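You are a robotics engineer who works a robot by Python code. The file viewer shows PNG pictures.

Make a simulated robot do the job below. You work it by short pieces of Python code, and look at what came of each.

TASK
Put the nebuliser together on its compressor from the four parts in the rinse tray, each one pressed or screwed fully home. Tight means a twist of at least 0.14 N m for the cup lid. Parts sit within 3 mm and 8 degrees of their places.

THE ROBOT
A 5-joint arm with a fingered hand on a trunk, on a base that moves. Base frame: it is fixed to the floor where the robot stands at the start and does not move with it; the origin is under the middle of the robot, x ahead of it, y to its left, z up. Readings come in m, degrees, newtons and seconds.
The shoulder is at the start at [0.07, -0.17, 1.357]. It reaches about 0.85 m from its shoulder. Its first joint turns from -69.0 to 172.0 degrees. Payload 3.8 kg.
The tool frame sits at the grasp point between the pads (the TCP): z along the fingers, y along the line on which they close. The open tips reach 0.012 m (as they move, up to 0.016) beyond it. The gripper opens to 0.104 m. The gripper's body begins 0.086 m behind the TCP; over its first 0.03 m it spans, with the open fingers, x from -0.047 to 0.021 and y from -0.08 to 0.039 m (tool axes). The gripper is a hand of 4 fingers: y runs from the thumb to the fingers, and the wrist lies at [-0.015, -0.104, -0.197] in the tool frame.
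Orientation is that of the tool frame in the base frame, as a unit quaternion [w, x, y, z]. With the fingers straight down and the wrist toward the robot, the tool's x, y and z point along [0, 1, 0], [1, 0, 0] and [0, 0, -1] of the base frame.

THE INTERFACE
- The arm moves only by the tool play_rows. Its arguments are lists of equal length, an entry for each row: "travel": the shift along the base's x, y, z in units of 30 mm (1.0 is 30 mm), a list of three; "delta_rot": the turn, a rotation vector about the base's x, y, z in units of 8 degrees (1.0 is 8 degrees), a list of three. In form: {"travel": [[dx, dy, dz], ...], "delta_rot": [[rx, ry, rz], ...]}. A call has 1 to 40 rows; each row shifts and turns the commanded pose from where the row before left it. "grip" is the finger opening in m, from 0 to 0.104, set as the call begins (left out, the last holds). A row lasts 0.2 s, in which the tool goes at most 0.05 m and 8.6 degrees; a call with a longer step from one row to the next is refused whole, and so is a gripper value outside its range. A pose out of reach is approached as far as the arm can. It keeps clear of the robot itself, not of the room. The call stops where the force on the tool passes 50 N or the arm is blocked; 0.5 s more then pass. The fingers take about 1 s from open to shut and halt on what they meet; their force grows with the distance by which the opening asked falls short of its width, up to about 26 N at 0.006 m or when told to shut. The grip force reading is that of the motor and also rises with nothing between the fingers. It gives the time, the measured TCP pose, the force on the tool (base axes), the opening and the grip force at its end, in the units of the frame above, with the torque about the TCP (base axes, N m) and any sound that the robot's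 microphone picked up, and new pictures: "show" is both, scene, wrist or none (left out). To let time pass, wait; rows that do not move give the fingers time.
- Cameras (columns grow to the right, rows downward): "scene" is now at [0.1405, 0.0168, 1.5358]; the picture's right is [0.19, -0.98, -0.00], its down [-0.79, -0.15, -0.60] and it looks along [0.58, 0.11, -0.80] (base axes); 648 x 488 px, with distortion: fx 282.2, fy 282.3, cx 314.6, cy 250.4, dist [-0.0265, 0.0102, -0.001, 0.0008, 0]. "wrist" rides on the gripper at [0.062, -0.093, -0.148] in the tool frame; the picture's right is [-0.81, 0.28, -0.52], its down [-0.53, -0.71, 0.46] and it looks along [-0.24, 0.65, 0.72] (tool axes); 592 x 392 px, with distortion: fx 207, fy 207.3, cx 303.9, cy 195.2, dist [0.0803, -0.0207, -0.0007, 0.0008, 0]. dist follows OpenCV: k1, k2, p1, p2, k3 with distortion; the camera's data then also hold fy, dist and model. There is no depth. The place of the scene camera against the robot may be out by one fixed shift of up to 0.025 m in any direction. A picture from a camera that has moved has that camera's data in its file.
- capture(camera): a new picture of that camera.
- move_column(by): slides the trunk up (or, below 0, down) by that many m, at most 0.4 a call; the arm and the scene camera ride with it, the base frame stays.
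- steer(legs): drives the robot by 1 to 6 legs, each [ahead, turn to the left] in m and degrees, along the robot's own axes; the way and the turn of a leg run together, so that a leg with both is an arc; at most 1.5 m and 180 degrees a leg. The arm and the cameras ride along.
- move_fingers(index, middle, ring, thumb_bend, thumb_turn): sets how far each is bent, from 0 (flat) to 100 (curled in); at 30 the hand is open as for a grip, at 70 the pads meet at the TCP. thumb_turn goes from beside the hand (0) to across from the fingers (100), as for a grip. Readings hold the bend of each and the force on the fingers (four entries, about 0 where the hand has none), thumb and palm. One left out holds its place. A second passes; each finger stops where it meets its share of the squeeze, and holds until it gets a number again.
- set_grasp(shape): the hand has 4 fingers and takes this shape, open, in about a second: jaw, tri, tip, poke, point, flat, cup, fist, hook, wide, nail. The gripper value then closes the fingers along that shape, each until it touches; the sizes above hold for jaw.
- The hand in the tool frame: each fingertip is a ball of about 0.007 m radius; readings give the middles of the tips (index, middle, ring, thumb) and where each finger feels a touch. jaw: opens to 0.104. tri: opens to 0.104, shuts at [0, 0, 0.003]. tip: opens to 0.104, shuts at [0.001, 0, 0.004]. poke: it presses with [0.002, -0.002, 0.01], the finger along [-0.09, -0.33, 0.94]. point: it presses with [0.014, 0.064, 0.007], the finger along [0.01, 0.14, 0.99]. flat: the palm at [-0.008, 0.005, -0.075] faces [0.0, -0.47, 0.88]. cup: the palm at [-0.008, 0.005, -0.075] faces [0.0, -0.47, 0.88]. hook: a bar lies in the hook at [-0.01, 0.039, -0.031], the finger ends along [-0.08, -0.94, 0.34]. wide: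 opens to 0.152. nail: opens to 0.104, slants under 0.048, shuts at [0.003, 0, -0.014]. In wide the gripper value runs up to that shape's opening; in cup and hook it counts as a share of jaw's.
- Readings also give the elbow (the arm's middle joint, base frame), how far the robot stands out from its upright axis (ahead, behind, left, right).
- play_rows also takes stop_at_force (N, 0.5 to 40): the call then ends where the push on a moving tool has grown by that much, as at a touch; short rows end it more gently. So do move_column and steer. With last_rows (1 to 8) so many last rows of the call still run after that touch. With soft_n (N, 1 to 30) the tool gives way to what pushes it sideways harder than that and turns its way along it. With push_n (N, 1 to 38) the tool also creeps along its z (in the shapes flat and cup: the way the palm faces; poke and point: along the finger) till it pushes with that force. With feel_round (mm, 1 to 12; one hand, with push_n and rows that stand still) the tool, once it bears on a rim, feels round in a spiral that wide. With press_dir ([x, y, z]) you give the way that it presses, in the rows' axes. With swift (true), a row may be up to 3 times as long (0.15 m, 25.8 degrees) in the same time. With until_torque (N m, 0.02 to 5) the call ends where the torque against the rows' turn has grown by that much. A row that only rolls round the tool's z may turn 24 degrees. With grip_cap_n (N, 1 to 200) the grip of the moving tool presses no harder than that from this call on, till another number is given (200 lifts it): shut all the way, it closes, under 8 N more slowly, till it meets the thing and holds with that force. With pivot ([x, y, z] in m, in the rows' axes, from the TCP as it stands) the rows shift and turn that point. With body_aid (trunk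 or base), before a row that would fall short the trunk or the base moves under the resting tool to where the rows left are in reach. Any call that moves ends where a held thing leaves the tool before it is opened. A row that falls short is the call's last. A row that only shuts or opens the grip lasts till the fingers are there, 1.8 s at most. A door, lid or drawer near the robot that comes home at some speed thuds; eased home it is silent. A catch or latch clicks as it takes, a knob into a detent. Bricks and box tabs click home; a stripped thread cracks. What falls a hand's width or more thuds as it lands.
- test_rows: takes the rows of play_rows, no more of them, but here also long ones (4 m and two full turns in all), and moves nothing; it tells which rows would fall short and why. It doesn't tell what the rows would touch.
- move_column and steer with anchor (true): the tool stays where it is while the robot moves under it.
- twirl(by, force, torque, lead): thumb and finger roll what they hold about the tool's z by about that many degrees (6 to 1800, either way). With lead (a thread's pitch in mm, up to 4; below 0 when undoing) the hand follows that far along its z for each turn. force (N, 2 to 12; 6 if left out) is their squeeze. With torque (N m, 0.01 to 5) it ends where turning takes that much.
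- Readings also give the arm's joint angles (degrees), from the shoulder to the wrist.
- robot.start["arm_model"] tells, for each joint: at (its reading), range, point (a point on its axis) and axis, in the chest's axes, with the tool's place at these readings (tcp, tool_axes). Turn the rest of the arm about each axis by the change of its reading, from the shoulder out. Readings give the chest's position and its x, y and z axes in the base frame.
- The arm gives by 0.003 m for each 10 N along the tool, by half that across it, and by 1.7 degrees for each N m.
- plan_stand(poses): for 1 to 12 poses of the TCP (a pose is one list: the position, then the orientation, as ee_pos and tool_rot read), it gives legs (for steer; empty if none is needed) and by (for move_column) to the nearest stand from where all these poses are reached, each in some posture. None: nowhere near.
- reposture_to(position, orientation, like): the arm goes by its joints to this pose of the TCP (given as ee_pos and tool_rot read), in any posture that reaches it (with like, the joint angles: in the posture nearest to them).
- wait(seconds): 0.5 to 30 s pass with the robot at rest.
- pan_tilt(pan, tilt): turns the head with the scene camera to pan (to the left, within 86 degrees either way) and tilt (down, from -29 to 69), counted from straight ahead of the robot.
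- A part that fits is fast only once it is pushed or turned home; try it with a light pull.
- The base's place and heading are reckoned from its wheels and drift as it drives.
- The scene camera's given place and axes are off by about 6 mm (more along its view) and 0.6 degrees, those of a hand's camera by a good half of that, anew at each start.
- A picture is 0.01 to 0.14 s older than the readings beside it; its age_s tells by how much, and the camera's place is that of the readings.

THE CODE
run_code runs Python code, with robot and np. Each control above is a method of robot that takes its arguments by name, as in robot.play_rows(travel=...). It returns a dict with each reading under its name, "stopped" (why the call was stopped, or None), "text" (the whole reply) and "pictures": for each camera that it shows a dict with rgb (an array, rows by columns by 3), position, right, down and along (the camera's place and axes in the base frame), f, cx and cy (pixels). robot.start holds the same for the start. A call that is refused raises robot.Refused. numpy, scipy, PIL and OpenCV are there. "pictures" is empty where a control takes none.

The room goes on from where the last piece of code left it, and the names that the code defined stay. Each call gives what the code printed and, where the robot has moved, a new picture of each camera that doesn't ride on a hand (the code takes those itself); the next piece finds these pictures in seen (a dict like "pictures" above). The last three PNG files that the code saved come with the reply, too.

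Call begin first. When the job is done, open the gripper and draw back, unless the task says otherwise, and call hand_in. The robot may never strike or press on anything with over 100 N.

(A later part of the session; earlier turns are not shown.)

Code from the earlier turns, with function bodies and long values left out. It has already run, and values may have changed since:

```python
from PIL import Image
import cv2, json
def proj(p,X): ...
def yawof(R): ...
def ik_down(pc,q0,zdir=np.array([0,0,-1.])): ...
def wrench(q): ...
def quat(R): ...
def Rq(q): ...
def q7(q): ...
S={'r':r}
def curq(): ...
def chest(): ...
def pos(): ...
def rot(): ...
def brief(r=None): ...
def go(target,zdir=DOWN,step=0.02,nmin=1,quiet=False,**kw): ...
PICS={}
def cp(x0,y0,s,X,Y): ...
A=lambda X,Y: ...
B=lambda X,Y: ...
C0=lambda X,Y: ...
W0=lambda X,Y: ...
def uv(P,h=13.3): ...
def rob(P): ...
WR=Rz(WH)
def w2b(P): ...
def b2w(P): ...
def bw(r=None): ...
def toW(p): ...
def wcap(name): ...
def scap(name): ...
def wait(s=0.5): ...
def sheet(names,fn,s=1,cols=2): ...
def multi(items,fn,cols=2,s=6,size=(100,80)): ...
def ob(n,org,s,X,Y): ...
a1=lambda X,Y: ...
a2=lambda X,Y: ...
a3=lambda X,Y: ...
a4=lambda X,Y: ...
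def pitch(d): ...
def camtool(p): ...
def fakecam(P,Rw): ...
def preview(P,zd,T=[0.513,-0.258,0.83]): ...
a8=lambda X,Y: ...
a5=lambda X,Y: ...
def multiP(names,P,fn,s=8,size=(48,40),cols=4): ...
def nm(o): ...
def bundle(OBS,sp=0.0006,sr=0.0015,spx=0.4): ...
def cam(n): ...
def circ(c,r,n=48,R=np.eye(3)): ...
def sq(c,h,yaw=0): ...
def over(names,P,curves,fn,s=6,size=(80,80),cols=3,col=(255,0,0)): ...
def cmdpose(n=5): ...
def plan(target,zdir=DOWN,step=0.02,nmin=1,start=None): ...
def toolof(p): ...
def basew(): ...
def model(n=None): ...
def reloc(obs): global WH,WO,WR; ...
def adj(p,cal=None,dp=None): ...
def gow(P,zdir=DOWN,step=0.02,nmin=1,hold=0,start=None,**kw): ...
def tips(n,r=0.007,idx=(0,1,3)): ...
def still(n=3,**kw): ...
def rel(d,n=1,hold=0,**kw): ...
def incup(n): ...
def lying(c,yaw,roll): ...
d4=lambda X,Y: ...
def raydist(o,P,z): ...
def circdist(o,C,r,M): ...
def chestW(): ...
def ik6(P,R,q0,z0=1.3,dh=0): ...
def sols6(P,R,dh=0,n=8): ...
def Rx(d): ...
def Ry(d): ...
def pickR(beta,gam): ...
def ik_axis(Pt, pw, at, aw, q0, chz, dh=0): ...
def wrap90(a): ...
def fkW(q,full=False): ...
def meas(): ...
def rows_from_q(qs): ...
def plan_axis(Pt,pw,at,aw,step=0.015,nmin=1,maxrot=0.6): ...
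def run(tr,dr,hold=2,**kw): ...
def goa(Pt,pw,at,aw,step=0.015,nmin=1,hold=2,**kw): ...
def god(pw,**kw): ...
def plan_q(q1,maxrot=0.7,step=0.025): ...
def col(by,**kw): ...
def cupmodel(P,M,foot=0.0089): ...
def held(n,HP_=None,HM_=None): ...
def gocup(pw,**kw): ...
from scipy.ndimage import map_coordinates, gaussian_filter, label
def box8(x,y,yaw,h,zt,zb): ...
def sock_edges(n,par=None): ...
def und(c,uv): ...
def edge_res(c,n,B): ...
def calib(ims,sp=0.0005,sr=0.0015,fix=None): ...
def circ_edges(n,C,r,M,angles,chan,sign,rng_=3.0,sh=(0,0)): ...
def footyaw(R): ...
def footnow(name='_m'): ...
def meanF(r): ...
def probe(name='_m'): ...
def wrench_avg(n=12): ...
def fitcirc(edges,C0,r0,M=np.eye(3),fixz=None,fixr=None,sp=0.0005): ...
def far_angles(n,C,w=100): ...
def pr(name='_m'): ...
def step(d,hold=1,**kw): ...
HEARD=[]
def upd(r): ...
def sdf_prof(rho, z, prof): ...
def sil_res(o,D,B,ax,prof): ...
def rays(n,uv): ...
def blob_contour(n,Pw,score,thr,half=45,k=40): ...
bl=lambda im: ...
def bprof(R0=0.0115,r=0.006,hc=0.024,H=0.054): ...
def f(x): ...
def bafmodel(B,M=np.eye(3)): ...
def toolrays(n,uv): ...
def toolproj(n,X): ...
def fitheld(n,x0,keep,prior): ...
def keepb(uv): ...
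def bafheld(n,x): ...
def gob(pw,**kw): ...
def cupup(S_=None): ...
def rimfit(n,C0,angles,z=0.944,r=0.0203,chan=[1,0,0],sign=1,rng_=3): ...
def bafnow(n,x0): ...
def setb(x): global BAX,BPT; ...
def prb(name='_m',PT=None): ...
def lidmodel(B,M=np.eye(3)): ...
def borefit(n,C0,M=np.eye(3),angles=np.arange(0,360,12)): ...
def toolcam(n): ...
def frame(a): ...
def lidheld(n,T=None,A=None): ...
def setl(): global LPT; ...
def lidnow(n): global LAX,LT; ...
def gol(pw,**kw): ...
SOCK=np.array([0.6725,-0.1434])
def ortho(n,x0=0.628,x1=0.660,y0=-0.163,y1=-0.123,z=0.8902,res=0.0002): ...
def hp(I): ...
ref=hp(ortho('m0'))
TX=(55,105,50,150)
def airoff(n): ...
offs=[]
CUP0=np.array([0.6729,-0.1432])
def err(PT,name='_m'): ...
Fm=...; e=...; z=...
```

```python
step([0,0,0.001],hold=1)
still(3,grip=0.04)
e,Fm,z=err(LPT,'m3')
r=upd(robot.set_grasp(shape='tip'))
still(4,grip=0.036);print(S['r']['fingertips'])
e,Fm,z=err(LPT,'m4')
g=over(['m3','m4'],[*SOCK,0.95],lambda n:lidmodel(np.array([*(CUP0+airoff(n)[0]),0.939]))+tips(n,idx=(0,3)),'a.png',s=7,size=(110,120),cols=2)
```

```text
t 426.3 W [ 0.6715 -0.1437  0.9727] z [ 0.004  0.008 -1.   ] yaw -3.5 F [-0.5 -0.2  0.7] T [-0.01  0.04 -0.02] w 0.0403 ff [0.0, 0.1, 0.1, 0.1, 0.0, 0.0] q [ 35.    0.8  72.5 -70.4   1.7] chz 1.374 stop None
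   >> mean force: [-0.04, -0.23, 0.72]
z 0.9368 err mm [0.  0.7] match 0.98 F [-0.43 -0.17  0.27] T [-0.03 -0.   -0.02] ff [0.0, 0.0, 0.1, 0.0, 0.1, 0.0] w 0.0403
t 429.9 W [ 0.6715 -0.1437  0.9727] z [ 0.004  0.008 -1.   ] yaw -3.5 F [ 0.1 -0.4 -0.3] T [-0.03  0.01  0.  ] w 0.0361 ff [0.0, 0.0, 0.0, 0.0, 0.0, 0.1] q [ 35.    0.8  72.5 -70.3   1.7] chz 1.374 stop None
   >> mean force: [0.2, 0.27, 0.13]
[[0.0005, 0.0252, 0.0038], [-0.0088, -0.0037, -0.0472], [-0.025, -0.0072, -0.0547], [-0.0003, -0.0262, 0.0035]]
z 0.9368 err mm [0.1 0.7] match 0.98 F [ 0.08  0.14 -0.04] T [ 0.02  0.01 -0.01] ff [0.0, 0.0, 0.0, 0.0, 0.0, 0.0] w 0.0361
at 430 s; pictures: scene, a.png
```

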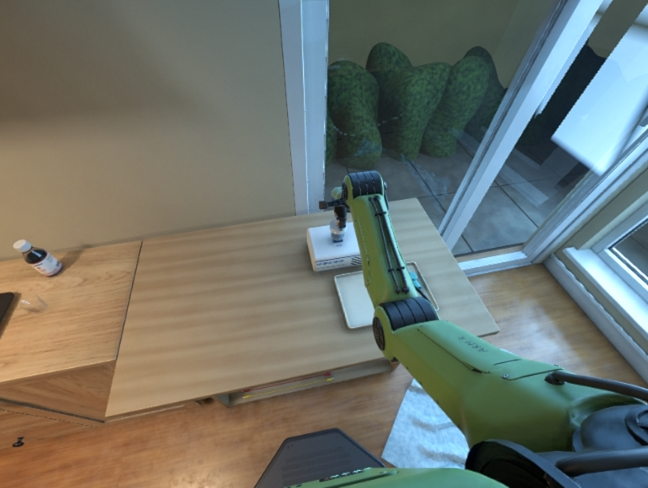

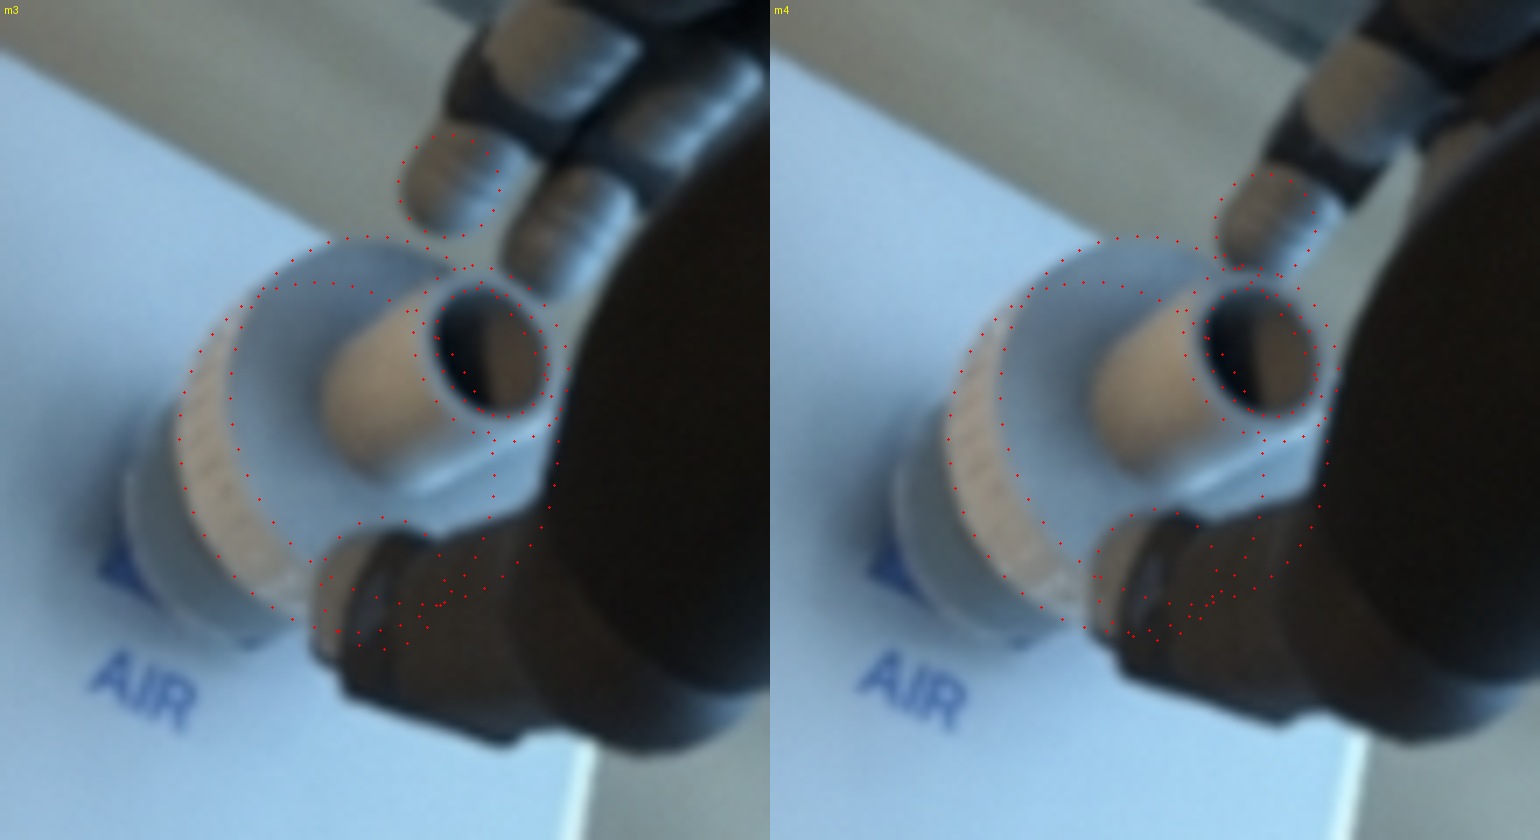

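```python
r=upd(robot.twirl(by=90,force=5,lead=2.5));print(r['text'])
e,Fm,z=err(LPT,'m5')
g=over(['m4','m5'],[*SOCK,0.95],lambda n:lidmodel(np.array([*(CUP0+airoff(n)[0]),0.939]))+tips(n,idx=(0,3)),'a.png',s=7,size=(110,120),cols=2)
```

```text
time_s: 439.9
ee_pos: [0.6697, 0.2028, 0.9723]
tool_rot: [-0.002, 0.648, 0.762, 0.004]
wrist_force: [0.5, 0.3, 0.2]
mean force: [0.89, 0.14, -0.08]
wrist_torque: [-0.02, 0.0, 0.01]
gripper_width: 0.0247
finger_force: 0.1
shape: tip
bend: [60.0, 94.0, 96.0, 62.0, 100.0]
finger forces: [0.1, 0.0, 0.0, 0.0, 0.0, 0.0]
fingertips: [[0.006, 0.019, 0.0044], [-0.0084, -0.003, -0.0489], [-0.0248, -0.0064, -0.057], [-0.0074, -0.018, 0.003]]
joint angles: [35.0, 0.8, 0.0, 72.5, 0.0, -70.3, 1.7]
elbow: [0.2952, 0.121, 1.111]
trunk travel left (down, up): [-0.826, 0.114]
robot x, y, heading: [-0.0227, 0.2391, 10.9]
stands out: [0.719, 0.272, 0.309, 0.309]
chest position: [-0.022, 0.2343, 1.374]
chest axes: [[0.9815, 0.1914, -0.0001], [-0.1914, 0.9815, 0.0001], [0.0001, -0.0001, 1.0]]
head pan, tilt: [-9.9, 52.0]
fingers rolled: 89.0
strokes: 3
z 0.9365 err mm [0.  0.4] match 0.98 F [ 0.08  0.29 -0.04] T [ 0.01 -0.02 -0.01] ff [0.1, 0.0, 0.0, 0.0, 0.0, 0.1] w 0.0257
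at 440 s; pictures: scene, a.png
```

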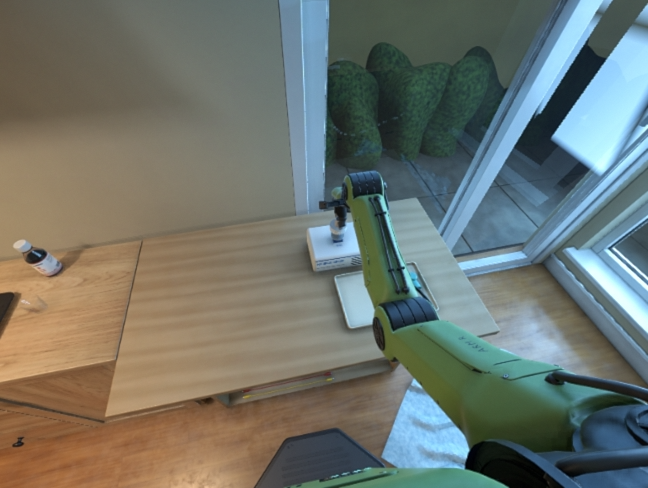

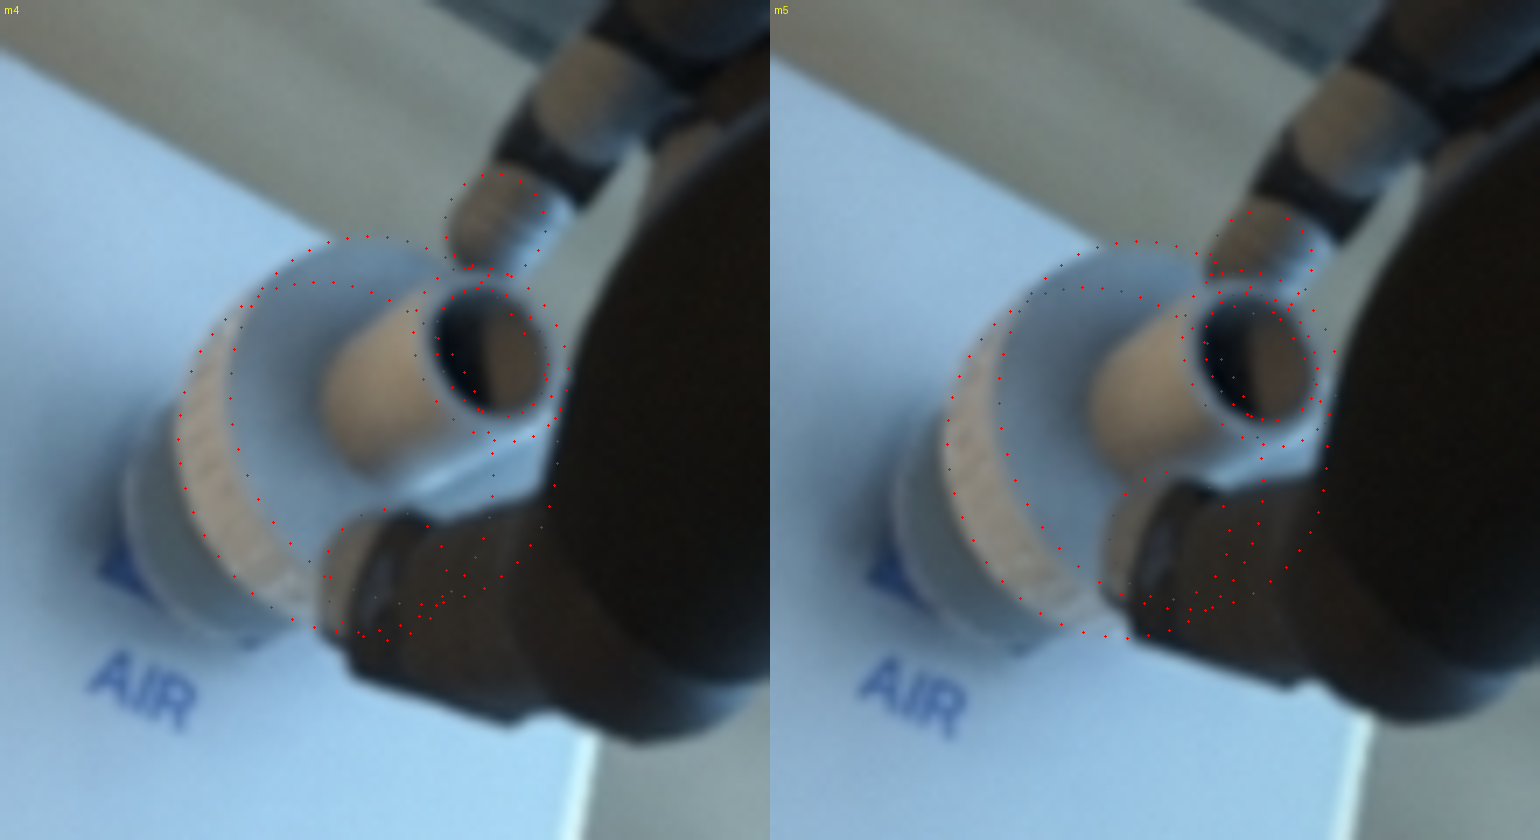

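```python
def lidz(n,z0=0.978):
    o,c=airoff(n); Cc=CUP0+o; C,e=borefit(n,np.array([*Cc,z0])); cp_=cam(n)['position']; d=C-cp_
    t=((Cc-cp_[:2])@d[:2])/(d[:2]@d[:2]); X=cp_+d*t
    print(n,'stub top z %.4f'%X[2],'side err mm %.1f'%(1000*np.cross(d[:2]/np.linalg.norm(d[:2]),X[:2]-Cc)),'fit %.2f match %.2f'%(e,c)); return X[2]
def extra(r):
    for l in r['text'].split('\n'):
        if l.split(':')[0] not in ('time_s','ee_pos','tool_rot','wrist_force','gripper_width','finger_force','shape','bend','finger forces','joint angles','elbow','trunk travel left (down, up)','robot x, y, heading','stands out','chest position','chest axes','head pan, tilt',"joints allow a turn about the tool's z of"): print('   >>',l)
for n in ('m3','m4','m5'): lidz(n)
r=upd(robot.twirl(by=180,force=6,lead=2.5,torque=0.06));extra(r)
e,Fm,z=err(LPT,'m6');lidz('m6')
g=over(['m4','m6'],[*SOCK,0.95],lambda n:lidmodel(np.array([*(CUP0+airoff(n)[0]),0.939]))+tips(n,idx=(0,3)),'a.png',s=7,size=(110,120),cols=2)
```

```text
m3 stub top z 0.9783 side err mm 0.0 fit 0.25 match 0.98
m4 stub top z 0.9784 side err mm -0.0 fit 0.46 match 0.98
m5 stub top z 0.9775 side err mm -0.2 fit 0.59 match 0.98
   >> mean force: [1.96, 0.22, 0.12]
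   >> wrist_torque: [-0.01, 0.0, -0.04]
   >> fingertips: [[0.0077, 0.0182, 0.0045], [-0.008, -0.0025, -0.0488], [-0.0246, -0.0062, -0.0566], [-0.0066, -0.0179, 0.0027]]
   >> fingers rolled: 184.0
   >> strokes: 6
z 0.9356 err mm [-0.3  0.4] match 0.99 F [ 0.18  0.11 -0.29] T [0.01 0.01 0.01] ff [0.0, 0.0, 0.0, 0.1, 0.1, 0.0] w 0.0229
m6 stub top z 0.9757 side err mm 0.0 fit 0.60 match 0.99
at 456 s; pictures: scene, a.png
```

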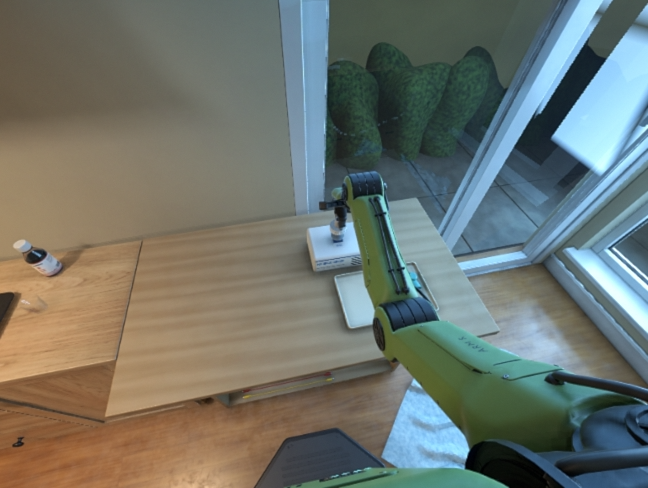

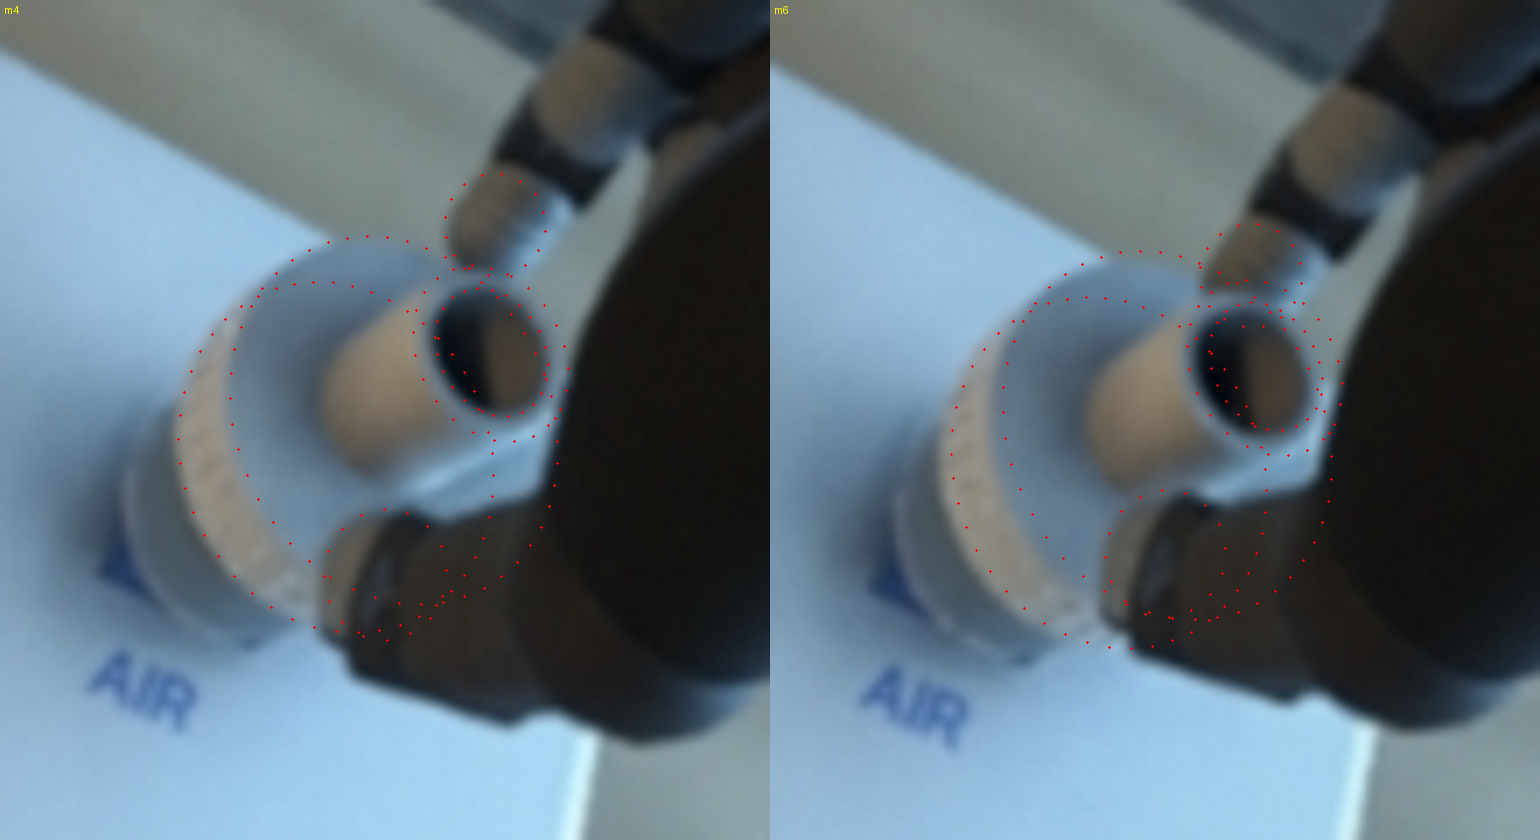

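```python
r=upd(robot.twirl(by=180,force=6,lead=3.0,torque=0.06));extra(r)
e,Fm,z=err(LPT,'m7');lidz('m7',0.974)
g=over(['m6','m7'],[*SOCK,0.95],lambda n:lidmodel(np.array([*(CUP0+airoff(n)[0]),0.935]))+tips(n,idx=(0,3)),'a.png',s=7,size=(110,120),cols=2)
```

```text
>> wrist_torque: [0.0, 0.01, 0.01]
   >> fingertips: [[-0.0005, 0.0272, 0.0044], [-0.0089, -0.0042, -0.0475], [-0.0252, -0.0068, -0.0554], [0.0003, -0.0284, 0.0039]]
   >> fingers rolled: 167.0
   >> strokes: 5
   >> stopped: it turns too hard, or the strokes slip, at about 0.03 N m
z 0.9336 err mm [-7.1 11.9] match 0.97 F [0.12 0.21 0.29] T [-0.   -0.05 -0.02] ff [0.1, 0.1, 0.1, 0.0, 0.0, 0.1] w 0.0387
m7 stub top z 0.9746 side err mm 0.2 fit 1.03 match 0.97
at 500 s; pictures: scene, a.png
```

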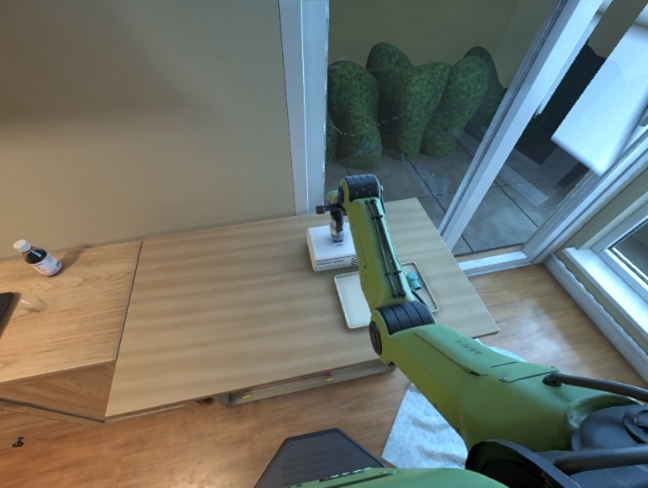

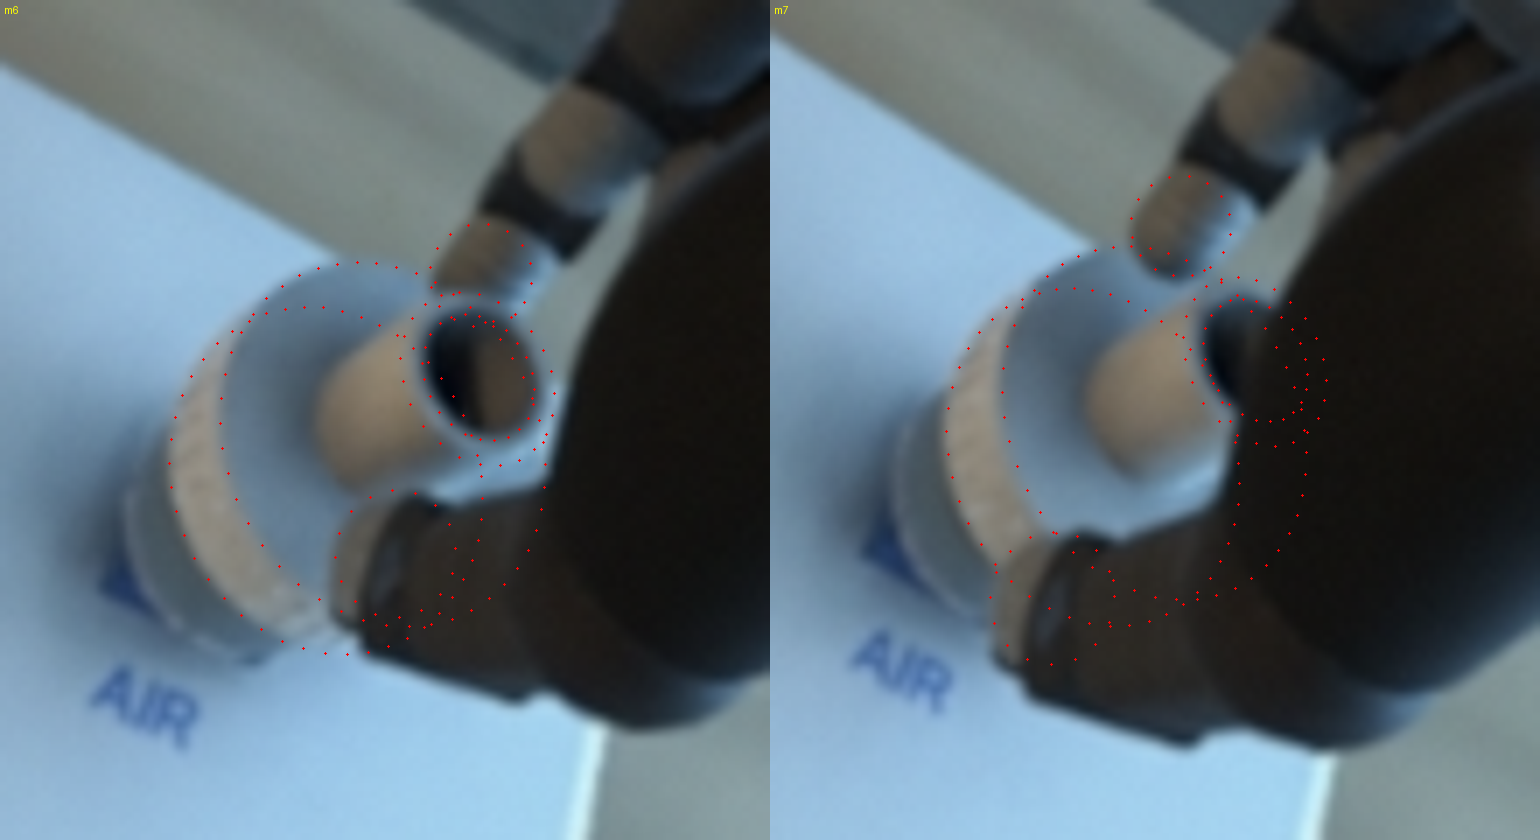

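```python
bw()
step([0,0,0.03],hold=1,grip=0.045)
god((*SOCK,1.0),hold=2,grip=0.068)
e,Fm,z=err([0,0,0],'n0');lidz('n0',0.9746)
god((SOCK[0],SOCK[1],0.948),step=0.006,hold=3,stop_at_force=2)
e,Fm,z=err([0,0,0],'n1')
g=over(['n0','n1'],[*SOCK,0.95],lambda n:lidmodel(np.array([*(CUP0+airoff(n)[0]),0.935]))+tips(n,idx=(0,3)),'a.png',s=6,size=(130,150),cols=2)
```

```text
t 500.0 W [ 0.6653 -0.132   0.9687] z [-0.005 -0.004 -1.   ] yaw -0.9 F [-0.1 -0.7  0.4] T [-0.   -0.05 -0.02] w 0.0387 ff [0.1, 0.1, 0.1, 0.0, 0.0, 0.1] q [ 34.   -0.3  73.5 -70.8  -0.9] chz 1.374 stop None
   >> mean force: [0.07, 0.23, 0.29]
t 501.4 W [ 0.6726 -0.1419  0.9993] z [ 0.003  0.002 -1.   ] yaw -3.1 F [-0.2  0.5  0.7] T [0.03 0.   0.02] w 0.0693 ff [0.0, 0.0, 0.0, 0.0, 0.1, 0.0] q [ 36.5   0.7  75.8 -75.1   1.1] chz 1.3741 stop None
   >> mean force: [-0.13, -0.24, 0.25]
z 0.9989 err mm [0.6 0.3] match 0.96 F [-0.01 -0.33 -0.03] T [ 0.03 -0.01  0.  ] ff [0.0, 0.0, 0.0, 0.0, 0.0, 0.1] w 0.0695
n0 stub top z 0.9740 side err mm 0.2 fit 0.20 match 0.96
t 504.9 W [ 0.6722 -0.1448  0.9503] z [ 0.003 -0.    -1.   ] yaw -3.1 F [-0.2  0.3  0.5] T [-0.02 -0.01  0.  ] w 0.0695 ff [0.0, 0.6, 0.0, 0.0, 0.1, 0.0] q [ 34.4   0.9  69.3 -66.6   1.1] chz 1.374 stop stopped in row 11: the force on the tool changed by as much as was asked; the commanded pose now lies on the row's line, as far along as the tool got
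   >> mean force: [-0.08, 0.39, 1.18]
   >> touch: [-, [-0.0082, 0.0039, -0.0225], -, -]
   >> stopped in row 11: the force on the tool changed by as much as was asked; the commanded pose now lies on the row's line, as far along as the tool got
z 0.9507 err mm [ 0.  -1.1] match 0.95 F [-0.11  0.37  0.51] T [0.   0.   0.02] ff [0.1, 0.9, 0.0, 0.0, 0.0, 0.1] w 0.07
at 505 s; pictures: scene, a.png
```

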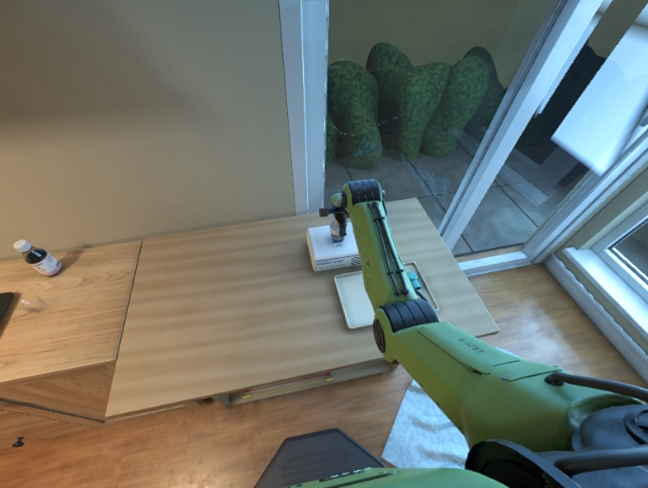

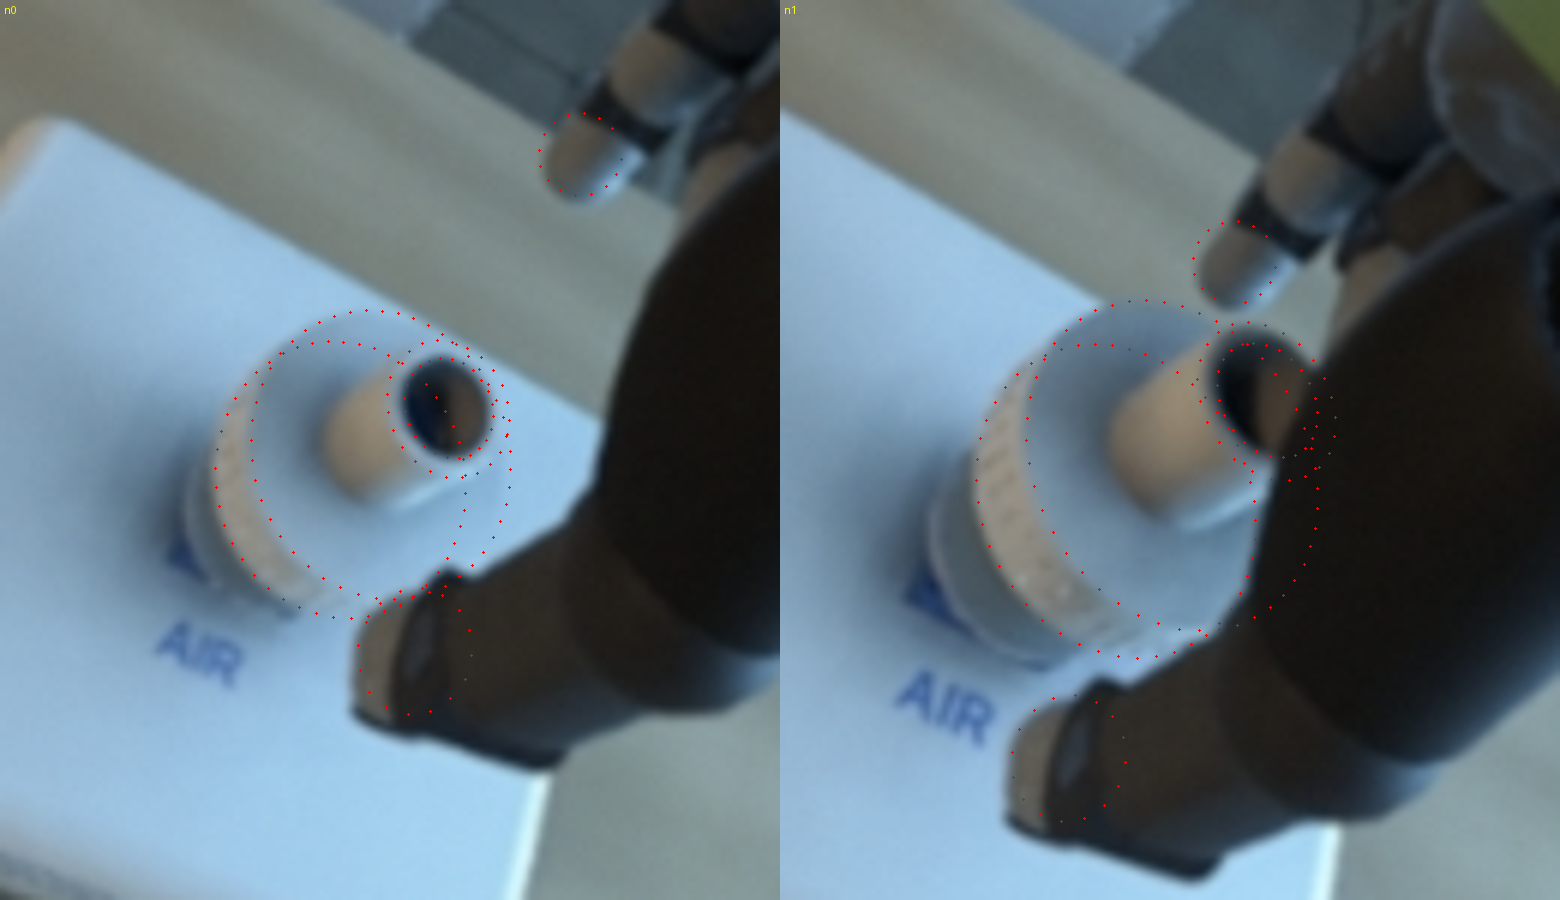

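```python
r=step([0,0,0.006],hold=2)
print(r['text'])
wcap('m0')
```

```text
time_s: 506.1
ee_pos: [0.6711, 0.2017, 0.9569]
tool_rot: [0.001, 0.645, 0.764, 0.001]
wrist_force: [0.1, 0.3, 0.5]
mean force: [0.38, -0.01, -0.24]
wrist_torque: [0.0, 0.01, 0.02]
gripper_width: 0.0701
finger_force: 0.0
shape: tip
bend: [44.0, 93.0, 95.0, 42.0, 100.0]
finger forces: [0.0, 0.0, 0.0, 0.1, 0.0, 0.1]
fingertips: [[0.0006, 0.0416, 0.004], [-0.0087, -0.0035, -0.0466], [-0.0252, -0.0068, -0.0554], [0.001, -0.043, 0.0027]]
joint angles: [34.5, 0.9, 0.0, 70.3, 0.0, -67.7, 1.1]
elbow: [0.2902, 0.1152, 1.1127]
joints allow a turn about the tool's z of: [0.0, 0.0]
trunk travel left (down, up): [-0.826, 0.114]
robot x, y, heading: [-0.0227, 0.2391, 10.9]
stands out: [0.731, 0.272, 0.309, 0.309]
chest position: [-0.0227, 0.234, 1.3741]
chest axes: [[0.9815, 0.1914, 0.0], [-0.1914, 0.9815, 0.0001], [0.0, -0.0001, 1.0]]
head pan, tilt: [-9.9, 52.0]
at 506 s; pictures: scene
```

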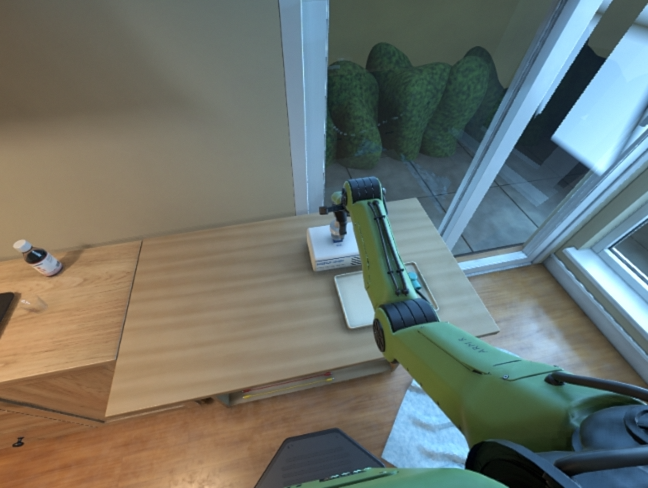

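```python
sheet(['m0'],'m0s.png') if False else None
```

```text
at 506 s; pictures: none, as the robot has not moved
```

```python
sheet(['m0'],'m0s.png',s=2,cols=1)
lidz('m0',0.974)
print(meas())
sheet(['g0','g3','i1','l0'],'mp.png',s=1.2,cols=2)
print(HEARD)
```

```text
m0 stub top z 0.9754 side err mm 0.4 fit 1.05 match 0.97
(array([ 0.6718, -0.1442,  0.957 ]), array([[ 0.0556,  0.9985,  0.0011],
       [ 0.9985, -0.0556, -0.0005],
       [-0.0004,  0.0012, -1.    ]]))
[(266.5, 'heard: snap')]
at 506 s; pictures: m0s.png, mp.png
```

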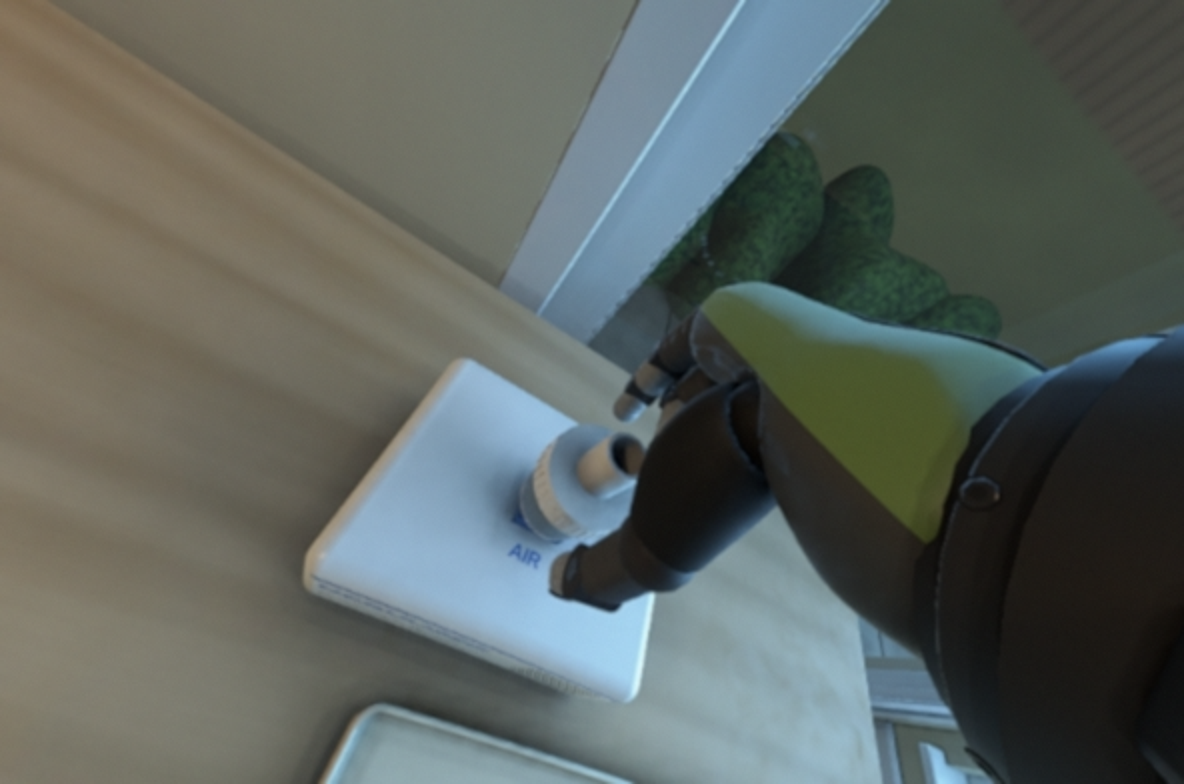

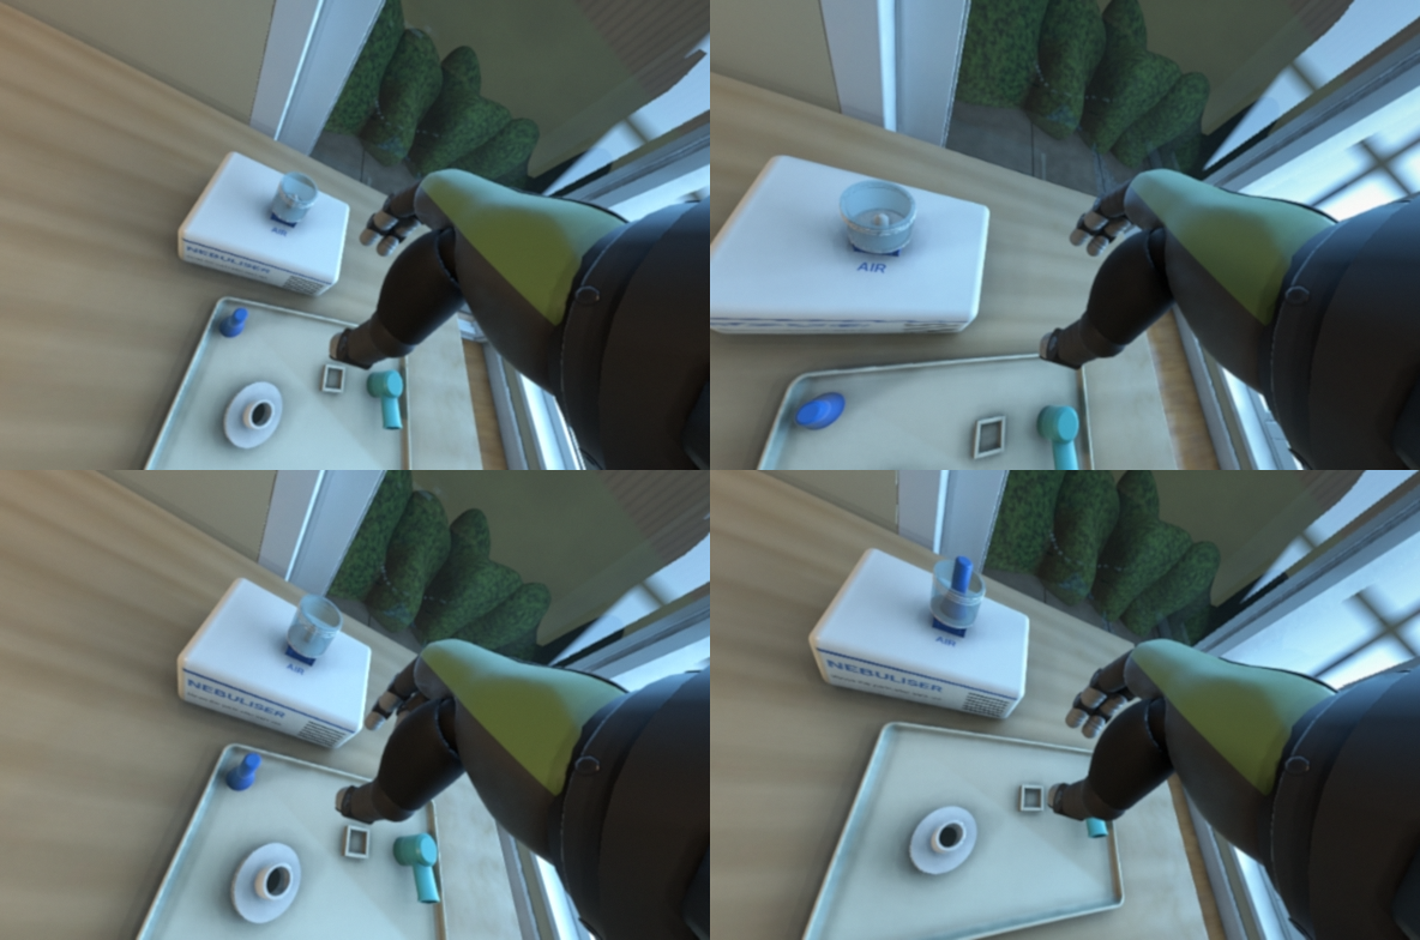

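```python
PTT=np.array([0.001,0,0.004])
e,F,z=err(PTT,'m1')
r=step([-e[0],-e[1],0.9495-z],hold=2,grip=0.06)
e,F,z=err(PTT,'m2')
F0,T0,Fs=wrench_avg(12); print(F0.round(2),T0.round(3))
print(S['r']['text'])
```

```text
z 0.9531 err mm [-0.1 -0.1] match 0.96 F [ 0.09  0.32 -0.13] T [ 0.04 -0.01  0.  ] ff [0.1, 0.0, 0.1, 0.0, 0.0, 0.0] w 0.0701
z 0.9485 err mm [0.6 0.6] match 0.98 F [-0.05  0.35 -0.51] T [ 0.03 -0.02  0.01] ff [0.0, 0.0, 0.0, 0.1, 0.0, 0.1] w 0.0607
[-0.02  0.02  0.  ] [-0.003  0.004 -0.01 ]
time_s: 514.3
ee_pos: [0.6703, 0.2023, 0.9529]
tool_rot: [0.001, 0.645, 0.764, 0.001]
wrist_force: [-0.4, 0.2, -0.4]
mean force: [0.05, -0.14, -0.14]
wrist_torque: [0.0, 0.03, 0.0]
gripper_width: 0.0607
finger_force: 0.1
shape: tip
bend: [47.0, 93.0, 95.0, 46.0, 100.0]
finger forces: [0.1, 0.0, 0.0, 0.1, 0.0, 0.0]
fingertips: [[-0.0001, 0.0371, 0.0034], [-0.0087, -0.0035, -0.0466], [-0.0252, -0.0068, -0.0554], [0.0002, -0.038, 0.003]]
joint angles: [34.5, 0.8, 0.0, 69.6, 0.0, -67.0, 1.1]
elbow: [0.2902, 0.1152, 1.1127]
trunk travel left (down, up): [-0.826, 0.114]
robot x, y, heading: [-0.0227, 0.2391, 10.9]
stands out: [0.73, 0.272, 0.309, 0.309]
chest position: [-0.0226, 0.234, 1.3741]
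chest axes: [[0.9815, 0.1914, -0.0001], [-0.1914, 0.9815, 0.0001], [0.0001, -0.0001, 1.0]]
head pan, tilt: [-9.9, 52.0]
at 514 s; pictures: scene
```

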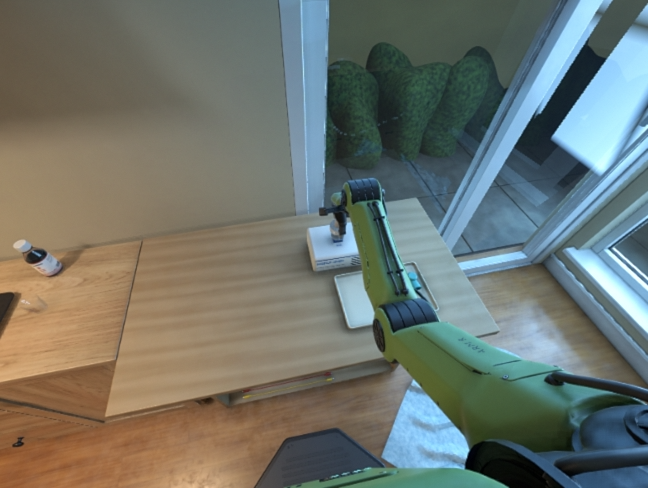

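```python
r=upd(robot.twirl(by=40,force=10,lead=3)); extra(r)
e,F,z=err(PTT,'m3')
lidz('m3',0.974)
print(S['r']['fingertips'])
pk=over(['m2','m3'],np.array([*SOCK[:2],0.95]),[], 'o.png',s=7,size=(110,110),cols=2)
```

```text
>> mean force: [0.02, 0.07, -0.13]
   >> wrist_torque: [-0.02, 0.03, -0.01]
   >> fingertips: [[0.0055, 0.0336, 0.0045], [-0.0084, -0.0032, -0.0489], [-0.025, -0.0069, -0.0561], [-0.0048, -0.0322, 0.0045]]
   >> fingers rolled: 38.0
   >> strokes: 3
z 0.9481 err mm [0.6 0.3] match 0.98 F [ 0.45 -0.02 -0.05] T [0.03 0.02 0.  ] ff [0.0, 0.0, 0.1, 0.0, 0.0, 0.0] w 0.0531
m3 stub top z 0.9750 side err mm 0.4 fit 1.30 match 0.98
[[0.0013, 0.0331, 0.0041], [-0.0091, -0.003, -0.0475], [-0.0248, -0.0073, -0.0557], [0.0001, -0.0351, 0.0027]]
at 524 s; pictures: scene, o.png
```

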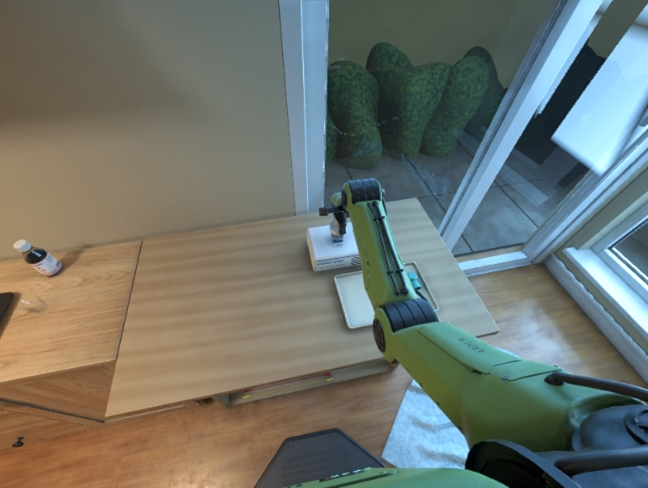

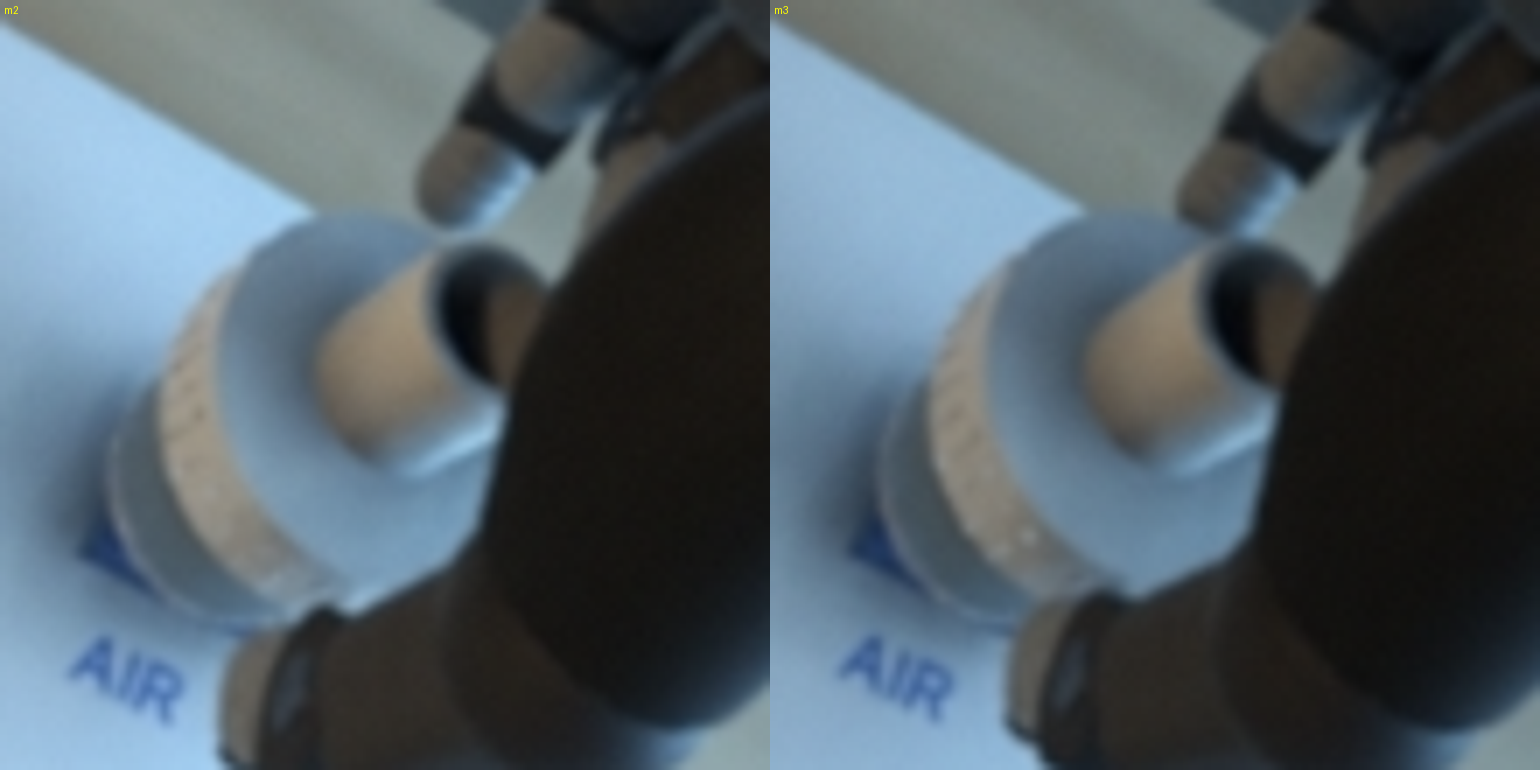

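```python
r=upd(robot.twirl(by=60,force=10,lead=3)); extra(r)
e,F,z=err(PTT,'m4')
lidz('m4',0.974)
pk=over(['m3','m4'],np.array([*SOCK[:2],0.95]),[], 'o.png',s=7,size=(110,110),cols=2)
```

```text
>> mean force: [0.97, 0.18, 0.12]
   >> wrist_torque: [0.0, 0.0, 0.01]
   >> fingertips: [[0.0044, 0.0334, 0.0037], [-0.0088, -0.004, -0.0484], [-0.0242, -0.0063, -0.0565], [-0.0044, -0.0339, 0.0031]]
   >> fingers rolled: 50.0
   >> strokes: 2
   >> stopped: it turns too hard, or the strokes slip, at about 0.27 N m
z 0.9481 err mm [0.6 0.3] match 0.97 F [ 0.21 -0.08  0.22] T [ 0.02 -0.01  0.01] ff [0.0, 0.0, 0.1, 0.0, 0.1, 0.0] w 0.0528
m4 stub top z 0.9750 side err mm 0.5 fit 1.30 match 0.97
at 532 s; pictures: scene, o.png
```

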